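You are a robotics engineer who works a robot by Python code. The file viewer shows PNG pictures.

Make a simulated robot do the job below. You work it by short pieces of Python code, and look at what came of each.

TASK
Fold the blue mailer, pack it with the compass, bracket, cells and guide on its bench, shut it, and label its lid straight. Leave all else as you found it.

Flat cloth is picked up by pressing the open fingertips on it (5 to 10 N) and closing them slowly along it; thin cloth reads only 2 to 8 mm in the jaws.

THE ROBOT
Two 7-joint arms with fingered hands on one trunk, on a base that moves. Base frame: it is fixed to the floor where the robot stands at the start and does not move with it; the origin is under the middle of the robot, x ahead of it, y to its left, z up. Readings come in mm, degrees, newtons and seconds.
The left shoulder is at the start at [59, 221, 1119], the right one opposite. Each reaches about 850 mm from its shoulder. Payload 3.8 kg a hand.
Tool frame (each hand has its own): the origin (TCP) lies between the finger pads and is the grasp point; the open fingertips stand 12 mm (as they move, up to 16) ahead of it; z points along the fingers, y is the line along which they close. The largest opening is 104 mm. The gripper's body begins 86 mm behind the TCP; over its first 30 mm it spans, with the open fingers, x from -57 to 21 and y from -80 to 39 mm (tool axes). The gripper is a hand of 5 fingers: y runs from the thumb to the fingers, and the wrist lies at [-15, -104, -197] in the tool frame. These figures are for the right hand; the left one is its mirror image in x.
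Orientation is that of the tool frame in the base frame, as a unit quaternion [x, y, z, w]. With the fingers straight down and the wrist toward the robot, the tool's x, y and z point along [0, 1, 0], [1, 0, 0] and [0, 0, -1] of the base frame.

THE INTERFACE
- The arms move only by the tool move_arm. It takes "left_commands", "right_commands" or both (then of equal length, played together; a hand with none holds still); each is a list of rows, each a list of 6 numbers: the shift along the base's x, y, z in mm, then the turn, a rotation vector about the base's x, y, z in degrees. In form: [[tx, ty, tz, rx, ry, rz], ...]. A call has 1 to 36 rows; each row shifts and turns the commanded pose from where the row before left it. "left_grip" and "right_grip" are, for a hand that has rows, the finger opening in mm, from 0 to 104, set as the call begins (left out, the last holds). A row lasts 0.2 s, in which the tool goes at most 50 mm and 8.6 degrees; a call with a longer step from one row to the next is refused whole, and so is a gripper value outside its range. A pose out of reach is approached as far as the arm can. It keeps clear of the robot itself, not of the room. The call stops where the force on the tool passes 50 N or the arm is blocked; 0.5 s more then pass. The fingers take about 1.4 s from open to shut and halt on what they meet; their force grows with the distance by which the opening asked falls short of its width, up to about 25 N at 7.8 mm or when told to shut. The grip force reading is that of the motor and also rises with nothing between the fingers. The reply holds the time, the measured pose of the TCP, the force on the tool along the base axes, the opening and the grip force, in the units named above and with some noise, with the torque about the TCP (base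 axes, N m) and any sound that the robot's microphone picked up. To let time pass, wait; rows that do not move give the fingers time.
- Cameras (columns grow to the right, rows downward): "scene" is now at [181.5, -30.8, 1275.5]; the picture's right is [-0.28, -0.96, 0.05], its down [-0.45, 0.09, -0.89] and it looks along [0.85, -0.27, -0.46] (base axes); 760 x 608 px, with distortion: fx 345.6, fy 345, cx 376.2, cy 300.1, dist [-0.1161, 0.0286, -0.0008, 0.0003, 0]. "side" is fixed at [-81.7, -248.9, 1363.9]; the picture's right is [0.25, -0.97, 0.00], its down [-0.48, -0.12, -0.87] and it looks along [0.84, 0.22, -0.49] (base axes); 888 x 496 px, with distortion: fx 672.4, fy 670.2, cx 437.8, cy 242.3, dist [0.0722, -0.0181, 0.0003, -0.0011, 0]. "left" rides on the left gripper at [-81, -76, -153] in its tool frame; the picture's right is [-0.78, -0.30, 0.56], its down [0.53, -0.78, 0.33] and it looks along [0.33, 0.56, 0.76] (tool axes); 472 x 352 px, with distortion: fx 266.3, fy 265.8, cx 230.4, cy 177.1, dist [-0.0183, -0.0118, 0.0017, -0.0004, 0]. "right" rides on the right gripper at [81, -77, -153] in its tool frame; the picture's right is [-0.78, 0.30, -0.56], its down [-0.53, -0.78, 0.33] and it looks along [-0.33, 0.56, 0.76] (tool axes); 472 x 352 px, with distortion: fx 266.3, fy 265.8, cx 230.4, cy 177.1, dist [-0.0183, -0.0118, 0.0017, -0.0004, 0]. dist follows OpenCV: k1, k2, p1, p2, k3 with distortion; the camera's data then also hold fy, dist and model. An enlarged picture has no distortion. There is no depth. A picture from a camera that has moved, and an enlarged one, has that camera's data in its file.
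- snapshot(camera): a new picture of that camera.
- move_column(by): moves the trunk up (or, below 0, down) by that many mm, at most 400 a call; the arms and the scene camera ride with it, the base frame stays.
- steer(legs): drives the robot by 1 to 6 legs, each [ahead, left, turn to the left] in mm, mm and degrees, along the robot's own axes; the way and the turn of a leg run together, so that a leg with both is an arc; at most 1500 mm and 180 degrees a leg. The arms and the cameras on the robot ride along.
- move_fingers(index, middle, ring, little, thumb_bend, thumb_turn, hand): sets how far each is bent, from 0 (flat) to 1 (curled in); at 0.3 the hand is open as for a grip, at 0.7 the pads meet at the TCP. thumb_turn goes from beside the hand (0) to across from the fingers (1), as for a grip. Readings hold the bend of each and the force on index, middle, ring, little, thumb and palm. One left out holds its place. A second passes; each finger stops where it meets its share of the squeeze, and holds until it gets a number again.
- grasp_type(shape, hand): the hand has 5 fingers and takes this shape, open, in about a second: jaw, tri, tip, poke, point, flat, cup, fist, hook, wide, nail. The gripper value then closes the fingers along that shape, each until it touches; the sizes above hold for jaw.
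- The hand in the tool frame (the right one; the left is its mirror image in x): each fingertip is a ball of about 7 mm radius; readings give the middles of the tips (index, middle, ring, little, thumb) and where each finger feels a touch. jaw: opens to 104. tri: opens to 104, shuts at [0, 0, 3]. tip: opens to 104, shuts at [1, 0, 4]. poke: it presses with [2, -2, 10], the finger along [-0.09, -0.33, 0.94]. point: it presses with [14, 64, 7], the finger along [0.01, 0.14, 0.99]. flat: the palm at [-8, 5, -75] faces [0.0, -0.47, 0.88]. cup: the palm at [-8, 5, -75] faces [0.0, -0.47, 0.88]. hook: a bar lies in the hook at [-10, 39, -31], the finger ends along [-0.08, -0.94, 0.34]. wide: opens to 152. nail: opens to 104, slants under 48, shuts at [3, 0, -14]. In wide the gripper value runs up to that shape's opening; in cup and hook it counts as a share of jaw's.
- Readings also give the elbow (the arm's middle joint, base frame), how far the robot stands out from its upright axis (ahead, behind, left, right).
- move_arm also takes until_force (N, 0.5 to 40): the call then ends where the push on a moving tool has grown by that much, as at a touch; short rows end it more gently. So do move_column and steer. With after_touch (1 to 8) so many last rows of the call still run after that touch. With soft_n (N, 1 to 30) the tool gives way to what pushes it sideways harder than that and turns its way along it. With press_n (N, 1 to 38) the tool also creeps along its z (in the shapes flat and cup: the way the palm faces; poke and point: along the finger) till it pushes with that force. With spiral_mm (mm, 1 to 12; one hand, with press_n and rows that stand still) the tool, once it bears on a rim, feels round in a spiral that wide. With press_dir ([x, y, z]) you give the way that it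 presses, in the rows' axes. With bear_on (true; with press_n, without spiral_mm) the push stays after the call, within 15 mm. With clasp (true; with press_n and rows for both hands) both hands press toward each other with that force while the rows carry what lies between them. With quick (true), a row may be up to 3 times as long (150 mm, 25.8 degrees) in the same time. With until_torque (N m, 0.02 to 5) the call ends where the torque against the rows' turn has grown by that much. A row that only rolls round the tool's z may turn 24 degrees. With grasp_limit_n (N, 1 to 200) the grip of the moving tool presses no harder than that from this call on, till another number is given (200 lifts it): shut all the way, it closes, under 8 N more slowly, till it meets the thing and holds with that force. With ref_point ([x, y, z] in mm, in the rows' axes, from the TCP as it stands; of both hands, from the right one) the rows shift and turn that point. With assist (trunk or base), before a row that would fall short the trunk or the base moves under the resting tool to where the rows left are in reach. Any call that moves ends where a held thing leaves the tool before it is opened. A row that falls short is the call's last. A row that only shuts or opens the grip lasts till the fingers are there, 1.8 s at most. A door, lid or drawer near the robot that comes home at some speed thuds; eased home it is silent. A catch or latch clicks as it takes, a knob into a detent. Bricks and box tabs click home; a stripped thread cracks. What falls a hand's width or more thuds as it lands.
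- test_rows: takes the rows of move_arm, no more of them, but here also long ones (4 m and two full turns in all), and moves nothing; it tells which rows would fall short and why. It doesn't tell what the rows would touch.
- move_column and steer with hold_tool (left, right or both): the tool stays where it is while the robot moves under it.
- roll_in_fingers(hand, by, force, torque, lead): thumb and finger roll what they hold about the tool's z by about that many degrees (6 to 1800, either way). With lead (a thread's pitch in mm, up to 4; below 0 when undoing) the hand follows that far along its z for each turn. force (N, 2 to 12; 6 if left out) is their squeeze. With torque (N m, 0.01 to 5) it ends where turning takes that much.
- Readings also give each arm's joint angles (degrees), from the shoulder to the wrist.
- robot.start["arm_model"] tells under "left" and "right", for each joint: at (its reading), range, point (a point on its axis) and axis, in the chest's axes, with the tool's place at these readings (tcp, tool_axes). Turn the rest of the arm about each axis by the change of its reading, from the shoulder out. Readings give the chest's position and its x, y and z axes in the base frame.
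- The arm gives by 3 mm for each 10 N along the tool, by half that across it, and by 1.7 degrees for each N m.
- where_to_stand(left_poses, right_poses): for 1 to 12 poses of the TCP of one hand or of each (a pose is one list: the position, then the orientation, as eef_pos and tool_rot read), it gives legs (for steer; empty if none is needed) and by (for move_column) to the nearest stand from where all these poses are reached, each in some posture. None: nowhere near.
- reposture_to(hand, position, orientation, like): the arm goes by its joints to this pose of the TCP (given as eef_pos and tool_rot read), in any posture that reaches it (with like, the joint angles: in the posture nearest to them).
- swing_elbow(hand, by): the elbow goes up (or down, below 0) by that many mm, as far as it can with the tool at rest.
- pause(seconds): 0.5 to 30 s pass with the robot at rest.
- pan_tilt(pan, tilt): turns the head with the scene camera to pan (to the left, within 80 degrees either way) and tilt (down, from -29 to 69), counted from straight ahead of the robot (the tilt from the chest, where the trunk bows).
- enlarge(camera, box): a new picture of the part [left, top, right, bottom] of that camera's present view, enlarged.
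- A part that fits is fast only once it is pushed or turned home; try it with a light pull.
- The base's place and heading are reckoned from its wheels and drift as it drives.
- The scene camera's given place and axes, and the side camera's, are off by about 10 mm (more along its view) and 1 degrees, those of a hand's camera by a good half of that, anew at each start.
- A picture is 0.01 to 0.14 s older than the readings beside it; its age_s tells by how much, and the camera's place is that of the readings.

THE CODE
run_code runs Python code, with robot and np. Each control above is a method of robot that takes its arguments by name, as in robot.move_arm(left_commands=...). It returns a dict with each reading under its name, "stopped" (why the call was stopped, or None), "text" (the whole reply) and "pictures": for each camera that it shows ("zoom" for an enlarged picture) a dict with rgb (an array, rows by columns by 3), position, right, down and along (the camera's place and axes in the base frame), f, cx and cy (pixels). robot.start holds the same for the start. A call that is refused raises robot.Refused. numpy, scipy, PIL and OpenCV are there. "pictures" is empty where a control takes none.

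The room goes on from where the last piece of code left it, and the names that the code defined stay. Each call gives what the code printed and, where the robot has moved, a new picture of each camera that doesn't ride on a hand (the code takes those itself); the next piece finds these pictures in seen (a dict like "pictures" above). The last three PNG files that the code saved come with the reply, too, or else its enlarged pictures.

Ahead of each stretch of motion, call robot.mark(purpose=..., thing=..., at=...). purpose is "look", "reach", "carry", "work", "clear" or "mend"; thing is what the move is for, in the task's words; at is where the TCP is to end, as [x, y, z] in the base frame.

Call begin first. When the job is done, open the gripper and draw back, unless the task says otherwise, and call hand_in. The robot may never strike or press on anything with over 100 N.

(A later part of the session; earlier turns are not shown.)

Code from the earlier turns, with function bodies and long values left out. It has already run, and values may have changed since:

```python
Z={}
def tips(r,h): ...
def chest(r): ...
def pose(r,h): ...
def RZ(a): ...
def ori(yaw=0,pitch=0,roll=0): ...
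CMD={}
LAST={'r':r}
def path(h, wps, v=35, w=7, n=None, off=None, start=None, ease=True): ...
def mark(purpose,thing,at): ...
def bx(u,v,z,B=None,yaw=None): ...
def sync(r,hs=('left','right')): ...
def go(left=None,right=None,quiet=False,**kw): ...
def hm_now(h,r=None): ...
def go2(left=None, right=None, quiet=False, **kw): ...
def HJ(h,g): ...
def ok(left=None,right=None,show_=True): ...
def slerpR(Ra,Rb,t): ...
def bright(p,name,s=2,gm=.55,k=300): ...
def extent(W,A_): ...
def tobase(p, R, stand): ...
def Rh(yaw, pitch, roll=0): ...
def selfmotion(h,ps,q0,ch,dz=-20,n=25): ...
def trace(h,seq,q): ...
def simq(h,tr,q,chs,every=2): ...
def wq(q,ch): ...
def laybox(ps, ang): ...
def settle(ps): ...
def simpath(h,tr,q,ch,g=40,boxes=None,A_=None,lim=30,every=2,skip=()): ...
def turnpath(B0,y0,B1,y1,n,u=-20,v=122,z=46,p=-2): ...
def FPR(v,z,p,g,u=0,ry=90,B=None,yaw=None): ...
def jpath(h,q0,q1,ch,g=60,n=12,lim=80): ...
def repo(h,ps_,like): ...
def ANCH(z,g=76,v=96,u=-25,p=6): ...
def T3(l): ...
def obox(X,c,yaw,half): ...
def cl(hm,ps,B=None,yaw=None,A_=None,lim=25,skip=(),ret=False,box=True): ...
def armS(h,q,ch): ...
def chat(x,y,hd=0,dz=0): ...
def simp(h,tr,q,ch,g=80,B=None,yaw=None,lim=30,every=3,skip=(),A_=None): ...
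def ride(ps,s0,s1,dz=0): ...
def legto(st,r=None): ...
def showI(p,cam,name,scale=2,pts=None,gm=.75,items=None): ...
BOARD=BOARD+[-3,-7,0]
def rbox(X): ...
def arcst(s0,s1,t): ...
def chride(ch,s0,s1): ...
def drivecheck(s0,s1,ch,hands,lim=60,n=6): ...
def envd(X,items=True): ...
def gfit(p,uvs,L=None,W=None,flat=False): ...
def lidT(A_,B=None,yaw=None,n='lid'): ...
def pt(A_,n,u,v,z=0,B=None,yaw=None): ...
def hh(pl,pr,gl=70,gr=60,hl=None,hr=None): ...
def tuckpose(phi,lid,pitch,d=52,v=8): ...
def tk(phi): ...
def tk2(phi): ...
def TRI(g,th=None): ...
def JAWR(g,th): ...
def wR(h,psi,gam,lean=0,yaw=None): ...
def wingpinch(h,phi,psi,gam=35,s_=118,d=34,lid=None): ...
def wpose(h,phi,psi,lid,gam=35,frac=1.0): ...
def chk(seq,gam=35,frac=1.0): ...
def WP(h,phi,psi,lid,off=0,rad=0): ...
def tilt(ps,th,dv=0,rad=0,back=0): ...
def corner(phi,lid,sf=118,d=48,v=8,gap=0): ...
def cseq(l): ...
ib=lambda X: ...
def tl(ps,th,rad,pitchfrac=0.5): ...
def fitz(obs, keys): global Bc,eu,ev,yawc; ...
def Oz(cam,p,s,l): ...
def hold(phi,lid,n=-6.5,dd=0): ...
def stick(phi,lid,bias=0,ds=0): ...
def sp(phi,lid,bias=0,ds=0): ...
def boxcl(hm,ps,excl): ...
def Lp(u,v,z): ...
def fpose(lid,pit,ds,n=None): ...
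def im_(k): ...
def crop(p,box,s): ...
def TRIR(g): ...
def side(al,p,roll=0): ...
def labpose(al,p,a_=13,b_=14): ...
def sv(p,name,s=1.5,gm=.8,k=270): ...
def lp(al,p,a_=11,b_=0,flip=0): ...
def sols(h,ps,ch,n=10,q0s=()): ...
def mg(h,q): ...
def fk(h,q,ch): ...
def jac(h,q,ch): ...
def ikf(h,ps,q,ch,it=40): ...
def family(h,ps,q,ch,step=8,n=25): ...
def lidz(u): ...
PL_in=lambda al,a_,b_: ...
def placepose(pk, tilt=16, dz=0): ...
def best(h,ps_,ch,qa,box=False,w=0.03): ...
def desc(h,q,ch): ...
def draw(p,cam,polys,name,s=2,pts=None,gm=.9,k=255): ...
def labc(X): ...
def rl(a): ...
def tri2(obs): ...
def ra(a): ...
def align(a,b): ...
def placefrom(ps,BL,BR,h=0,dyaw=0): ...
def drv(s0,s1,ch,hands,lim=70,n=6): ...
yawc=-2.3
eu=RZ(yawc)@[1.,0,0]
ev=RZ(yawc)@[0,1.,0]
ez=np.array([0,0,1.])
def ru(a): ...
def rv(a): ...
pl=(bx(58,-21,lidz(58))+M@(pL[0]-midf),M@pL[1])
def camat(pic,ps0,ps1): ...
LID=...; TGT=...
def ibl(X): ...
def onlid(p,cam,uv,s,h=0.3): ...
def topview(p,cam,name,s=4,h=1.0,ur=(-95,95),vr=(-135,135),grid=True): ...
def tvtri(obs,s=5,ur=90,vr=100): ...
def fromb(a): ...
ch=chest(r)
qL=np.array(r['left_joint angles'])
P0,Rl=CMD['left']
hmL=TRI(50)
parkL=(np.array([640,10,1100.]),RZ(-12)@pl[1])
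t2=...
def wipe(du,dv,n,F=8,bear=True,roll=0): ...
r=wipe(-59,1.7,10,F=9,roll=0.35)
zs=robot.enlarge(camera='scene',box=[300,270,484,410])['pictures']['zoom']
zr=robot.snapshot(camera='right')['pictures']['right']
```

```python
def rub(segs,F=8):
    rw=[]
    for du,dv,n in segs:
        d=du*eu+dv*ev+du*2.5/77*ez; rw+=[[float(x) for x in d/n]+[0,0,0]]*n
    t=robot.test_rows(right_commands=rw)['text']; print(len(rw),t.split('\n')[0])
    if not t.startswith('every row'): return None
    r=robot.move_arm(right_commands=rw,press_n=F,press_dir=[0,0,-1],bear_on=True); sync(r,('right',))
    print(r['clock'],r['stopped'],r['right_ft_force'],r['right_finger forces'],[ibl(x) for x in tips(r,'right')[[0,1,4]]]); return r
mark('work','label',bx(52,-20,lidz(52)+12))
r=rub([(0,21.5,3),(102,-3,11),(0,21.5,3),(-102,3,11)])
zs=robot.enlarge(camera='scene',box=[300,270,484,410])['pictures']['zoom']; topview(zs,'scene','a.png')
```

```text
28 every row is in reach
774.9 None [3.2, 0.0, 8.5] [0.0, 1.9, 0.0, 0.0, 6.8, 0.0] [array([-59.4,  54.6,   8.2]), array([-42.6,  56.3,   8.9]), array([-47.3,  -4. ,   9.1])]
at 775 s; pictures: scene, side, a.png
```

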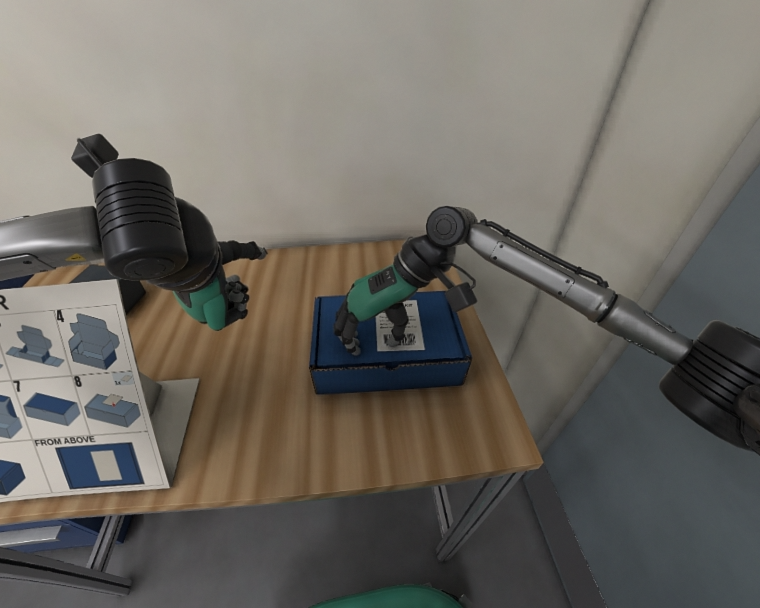

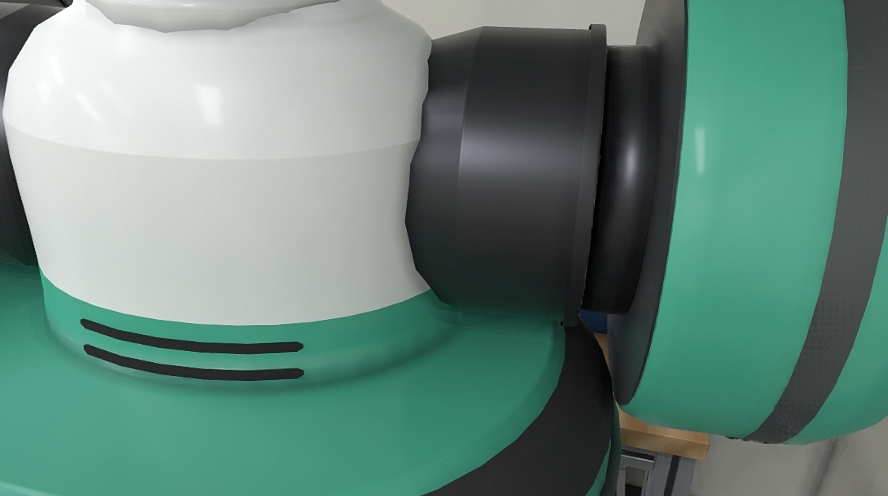

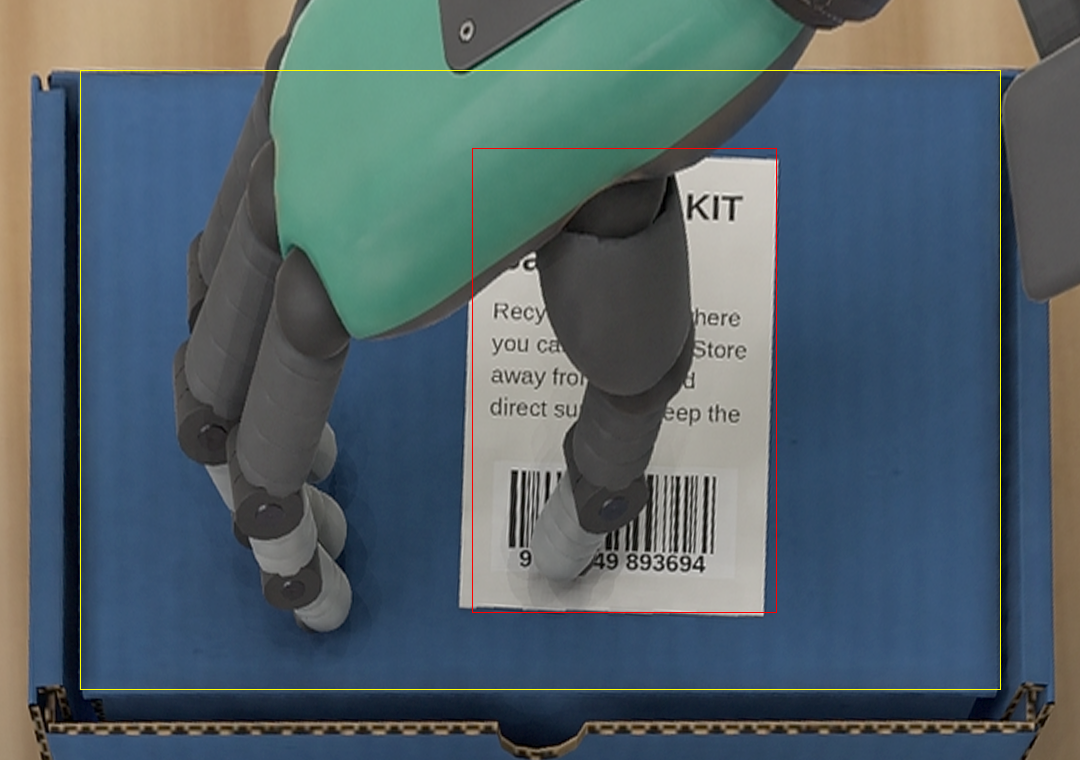

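```python
r=rub([(0,20,3),(101,-3,11),(0,-62,7)])
if r and not r['stopped']:
    ch=chest(r); qR=np.array(r['right_joint angles']); P0,Rr=CMD['right']
    parkR=(bx(20,-150,200),ori(yawc+60))
    mark('clear','label',parkR[0])
    tr=path('right',[(P0+30*ez-2*ev,Rr),(P0+85*ez-55*ev-10*eu,slerpR(Rr,parkR[1],.5)),parkR],v=24,w=6)
    simp('right',tr,qR,ch,70,lim=30,every=3)
    if ok(right=tr):
        r=go(right=tr[:2],quiet=True); print(r['right_ft_force'],r['right_finger forces'])
        r=go(right=tr[2:],right_grip=80)
        zs=robot.enlarge(camera='scene',box=[300,270,484,410])['pictures']['zoom']; Z['fin_s']=zs; bright(zs,'a.png',1.6,.7,290); raw=topview(zs,'scene','b.png',grid=False)
        zr=robot.snapshot(camera='right')['pictures']['right']; bright(zr,'c.png',2.4,.7,290)
```

```text
21 every row is in reach
779.6 None [0.9, 5.5, 8.6] [0.1, 5.0, 0.0, 0.1, 6.5, 0.0] [array([40.7, 12.8,  7.6]), array([57.9, 16.1,  7.5]), array([ 50.1, -44.5,   8.3])]
   0 [ 722. -199.  959.] [ 64.  29. -52.  62.  91. -80. -67.] 0 elb [ 433. -428. 1133.] back:ringD9 lid:middleD5 | 
   3 [ 717. -226. 1014.] [ 65.  36. -49.  72.  91. -81. -54.] 0 elb [ 422. -463. 1147.]  | 
   6 [ 702. -282. 1049.] [ 62.  49. -45.  85.  90. -78. -37.] 0 elb [ 387. -516. 1156.]  | 
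   9 [ 688. -331. 1063.] [ 59.  58. -42.  92.  90. -76. -29.] 0 elb [ 355. -551. 1167.]  | 
10 rows: every row is in reach
right off by [-0.5 -3.6 -2.2]
[0.5, 0.2, 0.4] [0.0, 0.0, 0.1, 0.0, 0.0, 0.0]
t 782.6 stopped: None
  left [640.4, 10.5, 1099.5] F [-0.2, -0.2, -0.4] M [0.0, -0.01, 0.03] gap 42.1 gf 0.1 ff [0.1, 0.0, 0.1, 0.0, 0.0, 0.0] elb [ 357.  321. 1262.]
  right [687.6, -329.6, 1063.4] F [0.6, 0.7, 0.3] M [-0.01, -0.01, 0.03] gap 82.7 gf 0.1 ff [0.0, 0.0, 0.1, 0.0, 0.0, 0.1] elb [ 356. -552. 1166.]
  extra {"right joints allow a turn about the tool's z of": [210.0, -90.0]}
at 783 s; pictures: scene, side, a.png, b.png, c.png
```

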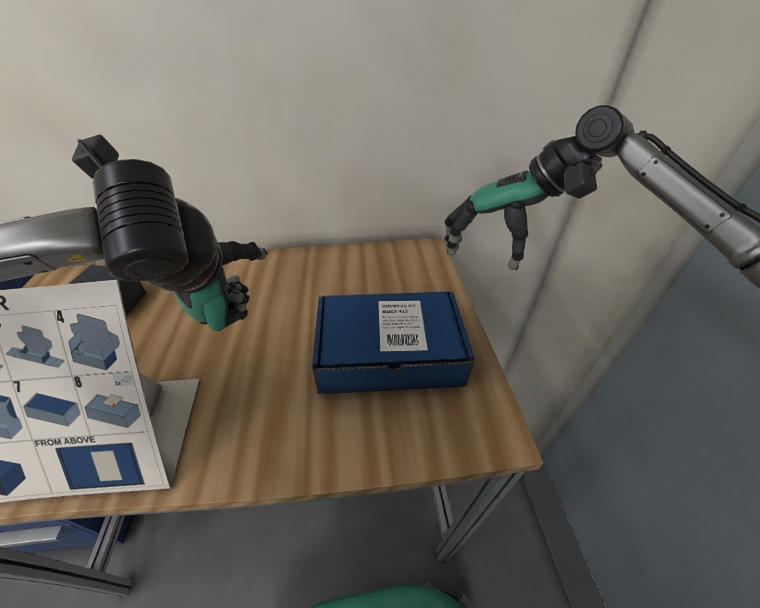

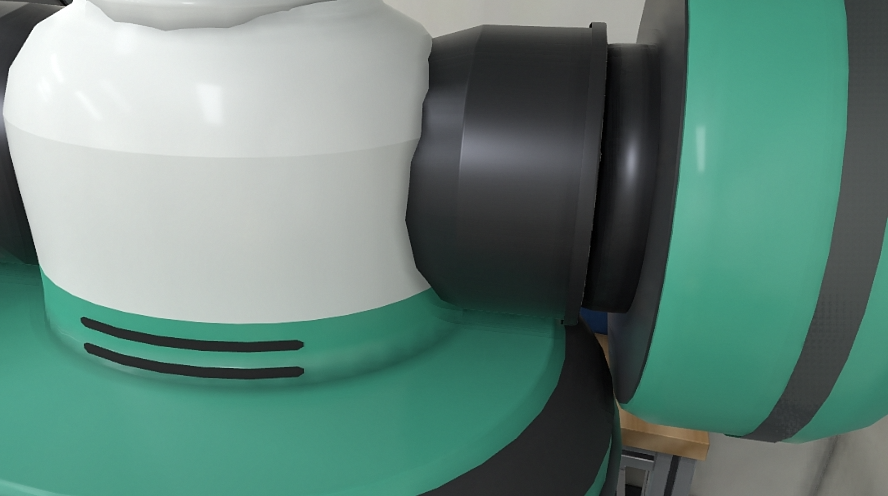

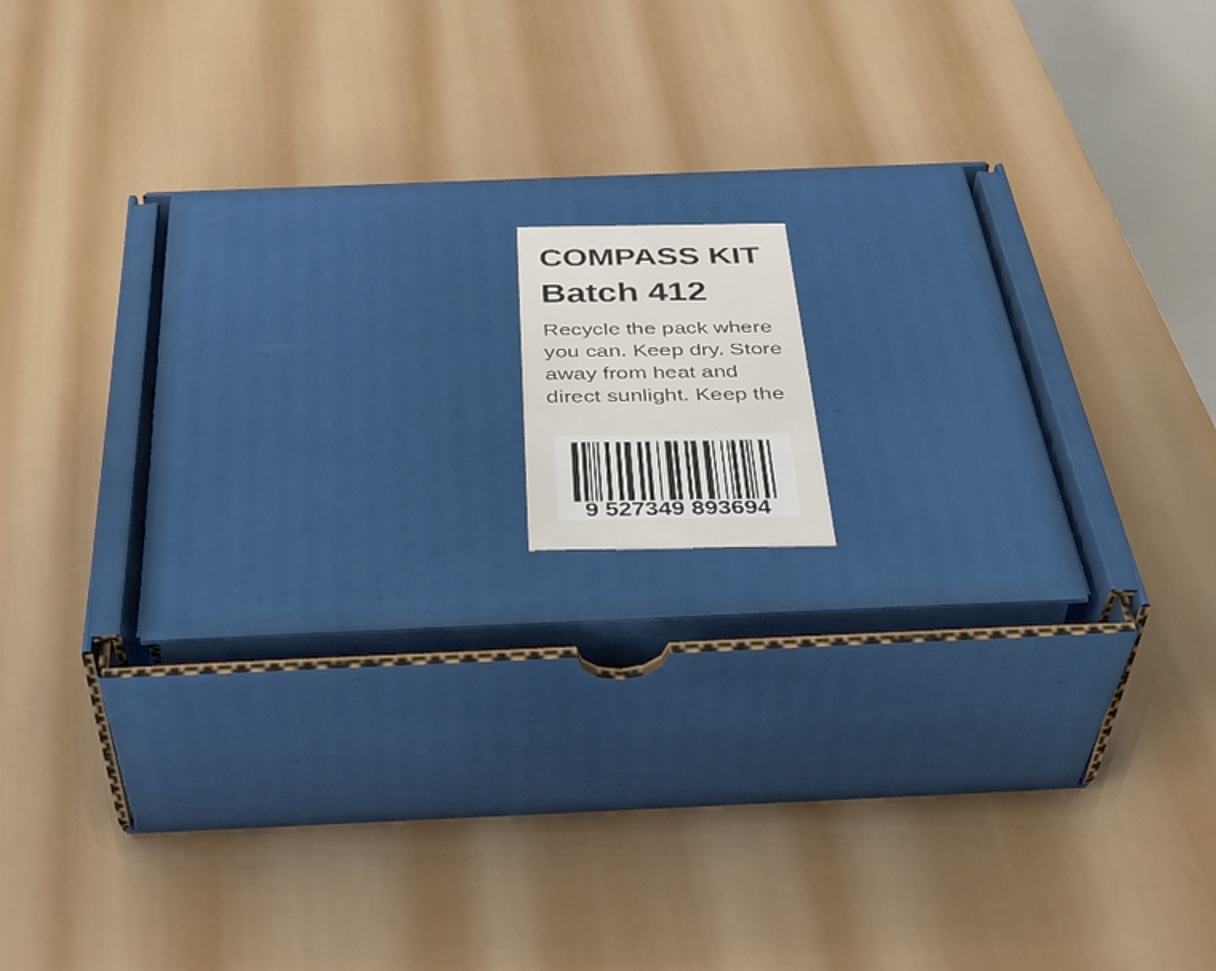

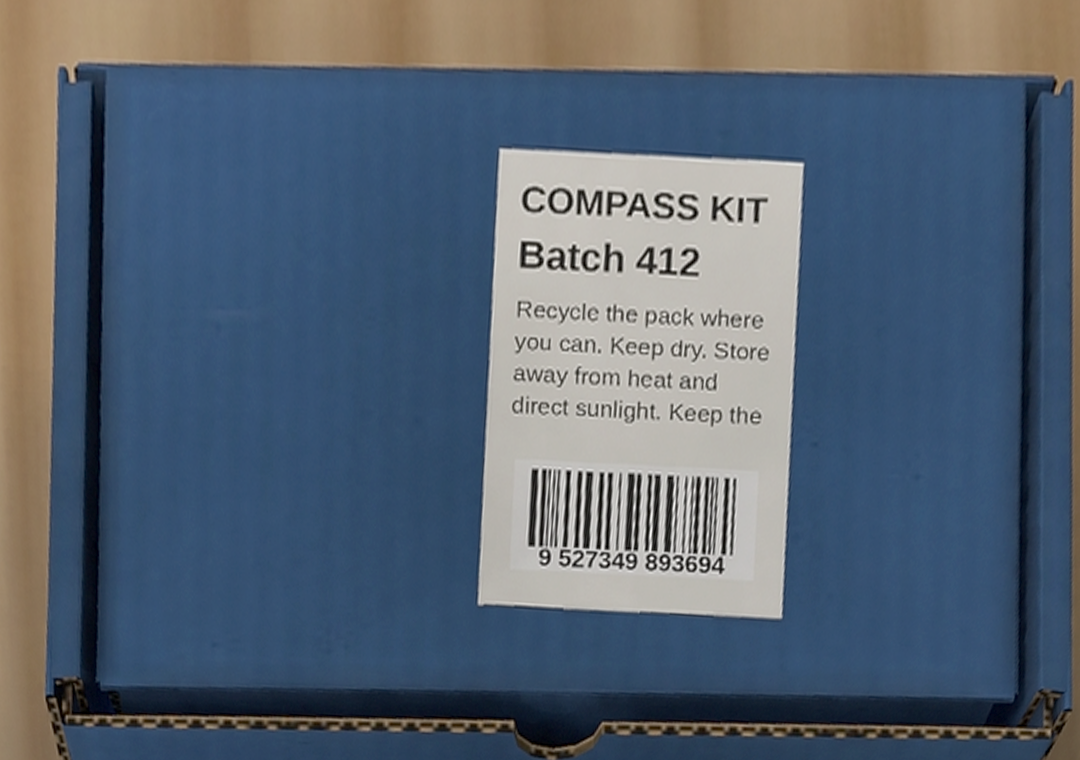

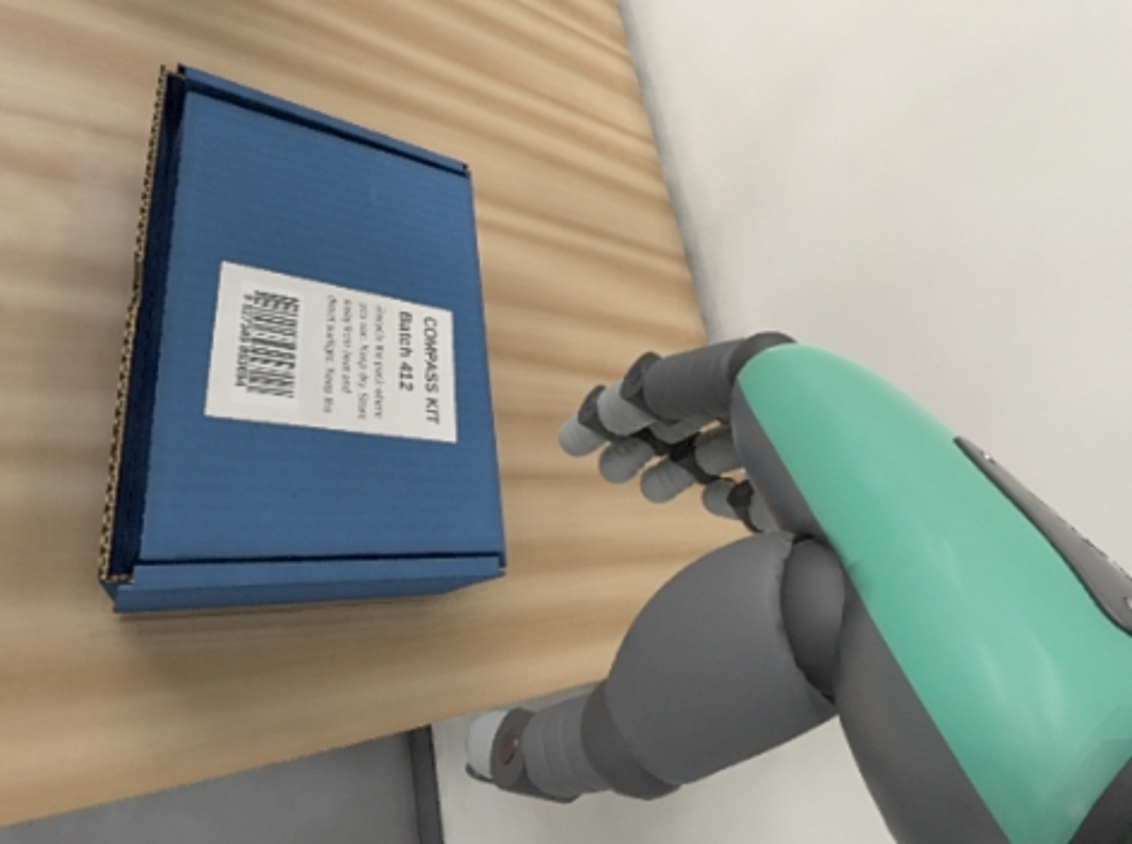

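```python
zs=Z['fin_s']
Lb=np.array([ibl(onlid(zs,'scene',uv,1.6,0.3)) for uv in((517,227),(784,223),(836,545),(529,551))])[:,:2]
Ld=np.array([ibl(onlid(zs,'scene',uv,1.6,0)) for uv in((171,193),(963,165),(1090,595),(139,640))])[:,:2]
def ang(Q):
    a=(Q[0]-Q[1])+(Q[3]-Q[2]); b=(Q[0]-Q[3])+(Q[1]-Q[2]); return np.degrees(np.arctan2(-a[0],a[1])),np.degrees(np.arctan2(b[1],b[0])),np.linalg.norm(a)/2,np.linalg.norm(b)/2
print('label',np.round(ang(Lb),1),'lid',np.round(ang(Ld),1),'offset u,v',(Lb.mean(0)-Ld.mean(0)).round(1))
zr=robot.enlarge(camera='right',box=[30,80,230,270])['pictures']['zoom']; bright(zr,'a.png',2.4,.7,285)
zl=robot.snapshot(camera='left')['pictures']['left']; bright(zl,'b.png',2,.8,270)
p=robot.snapshot(camera='scene')['pictures']['scene']; draw(p,'scene',[BOARD],'c.png',1.6,gm=.8,k=270)
r=LAST['r']; print(cl(*hm_now('left'),lim=130),'|',cl(*hm_now('right'),lim=130))
```

```text
label [ -2.5  -2.7  76.1 114.3] lid [ -0.7  -0.8 230.4 154.5] offset u,v [ -0.7 -19.5]
board:indexP73 | back:middleD115 lid:middleD113 wr:middleD113 sr:middleD112 ir:middleD112
at 783 s; pictures: a.png, b.png, c.png
```

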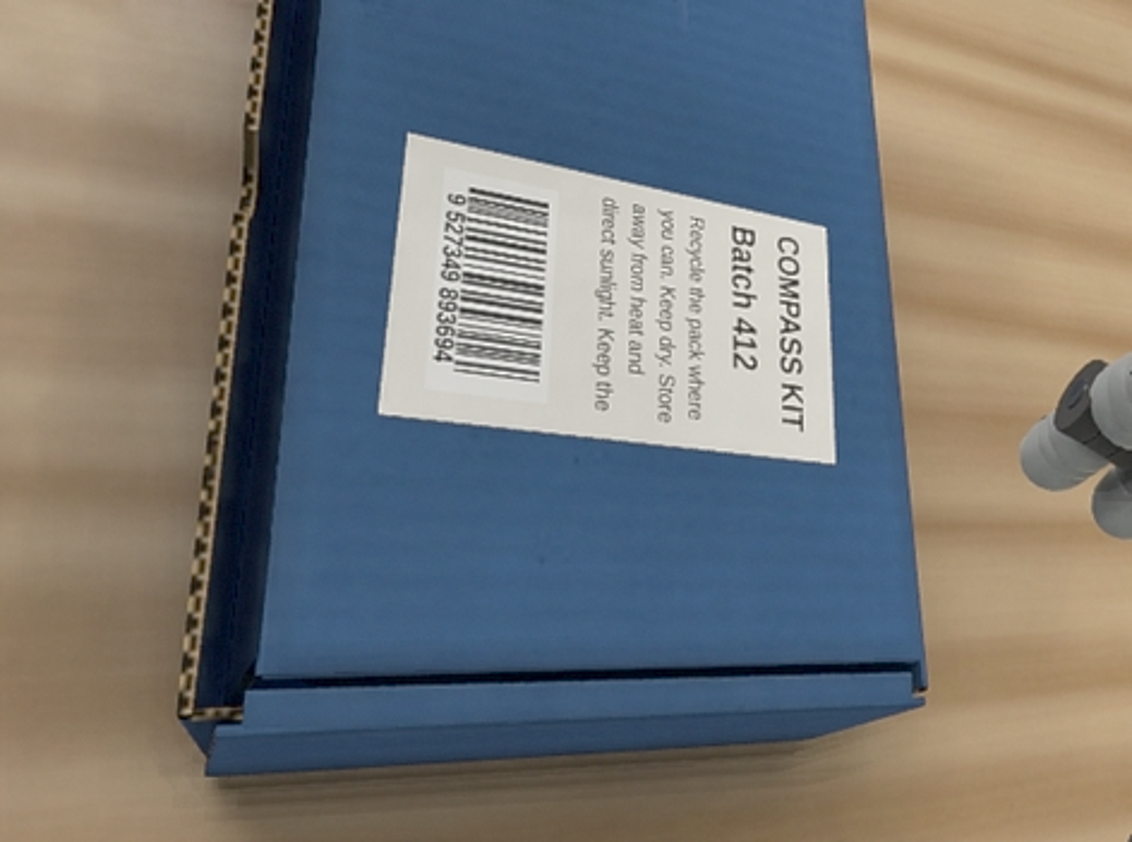

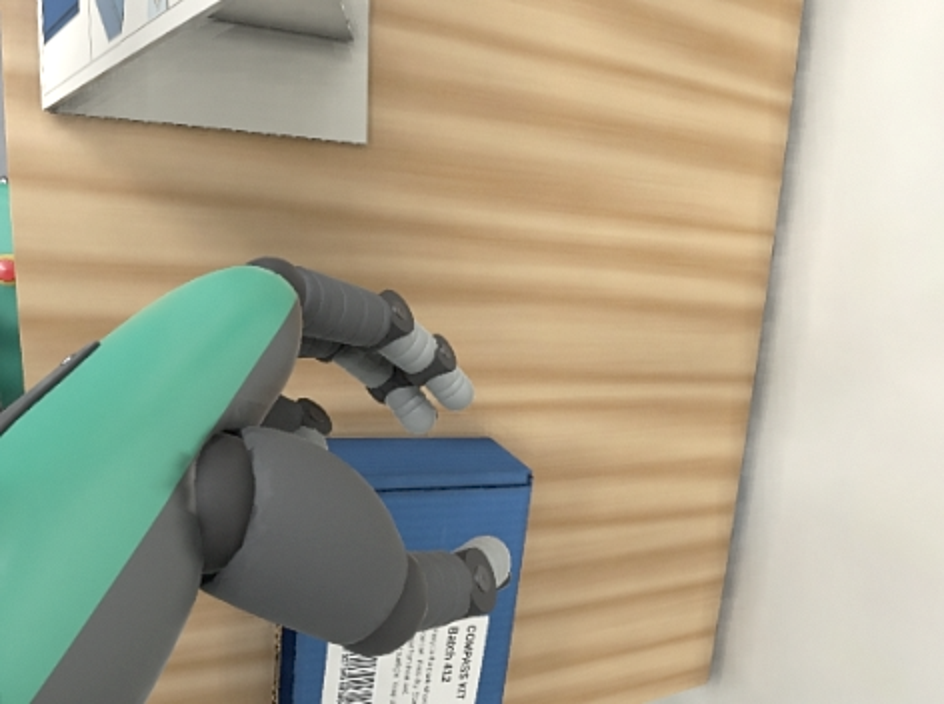

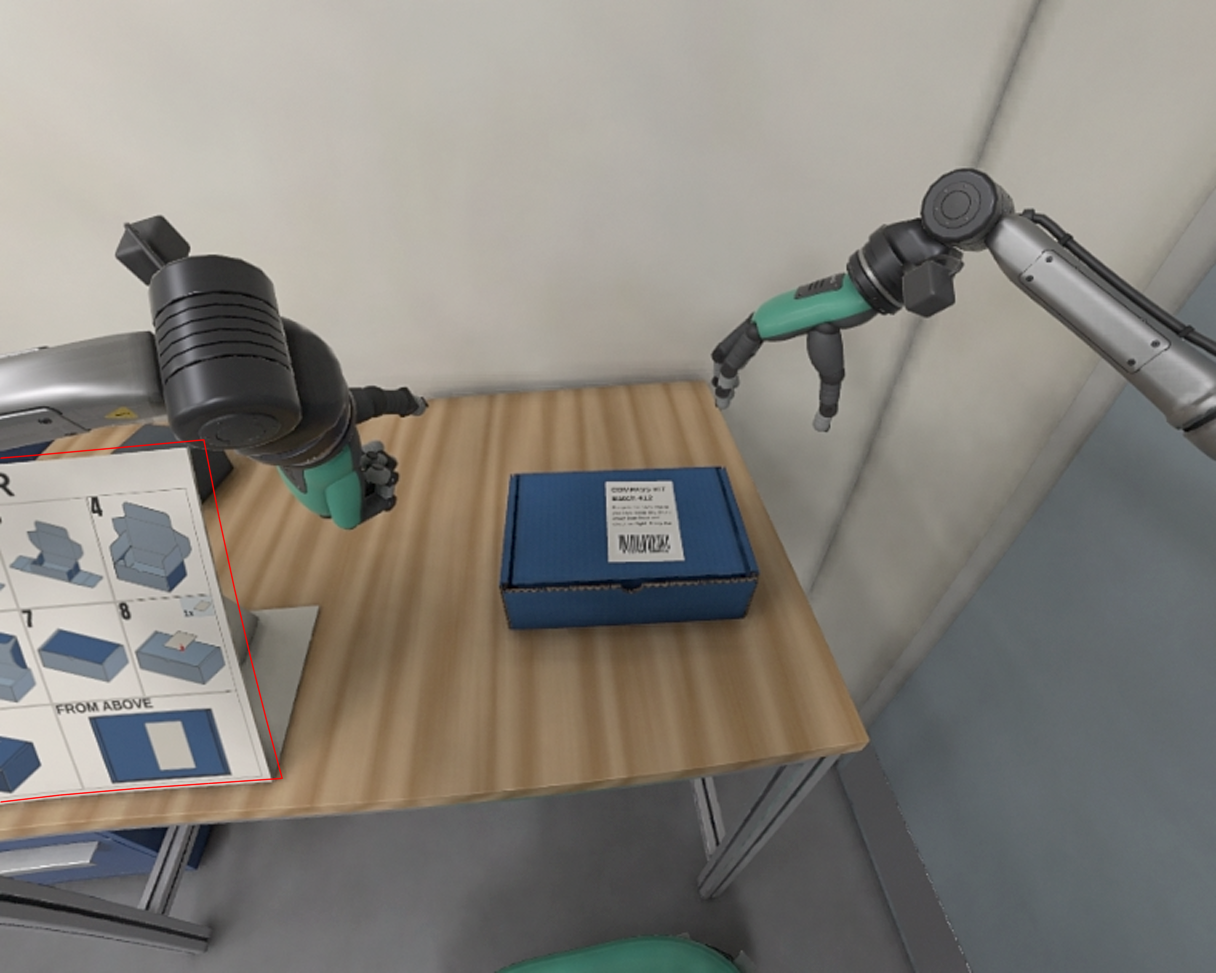

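Request:
hand_in()

```text
Handed in.
```

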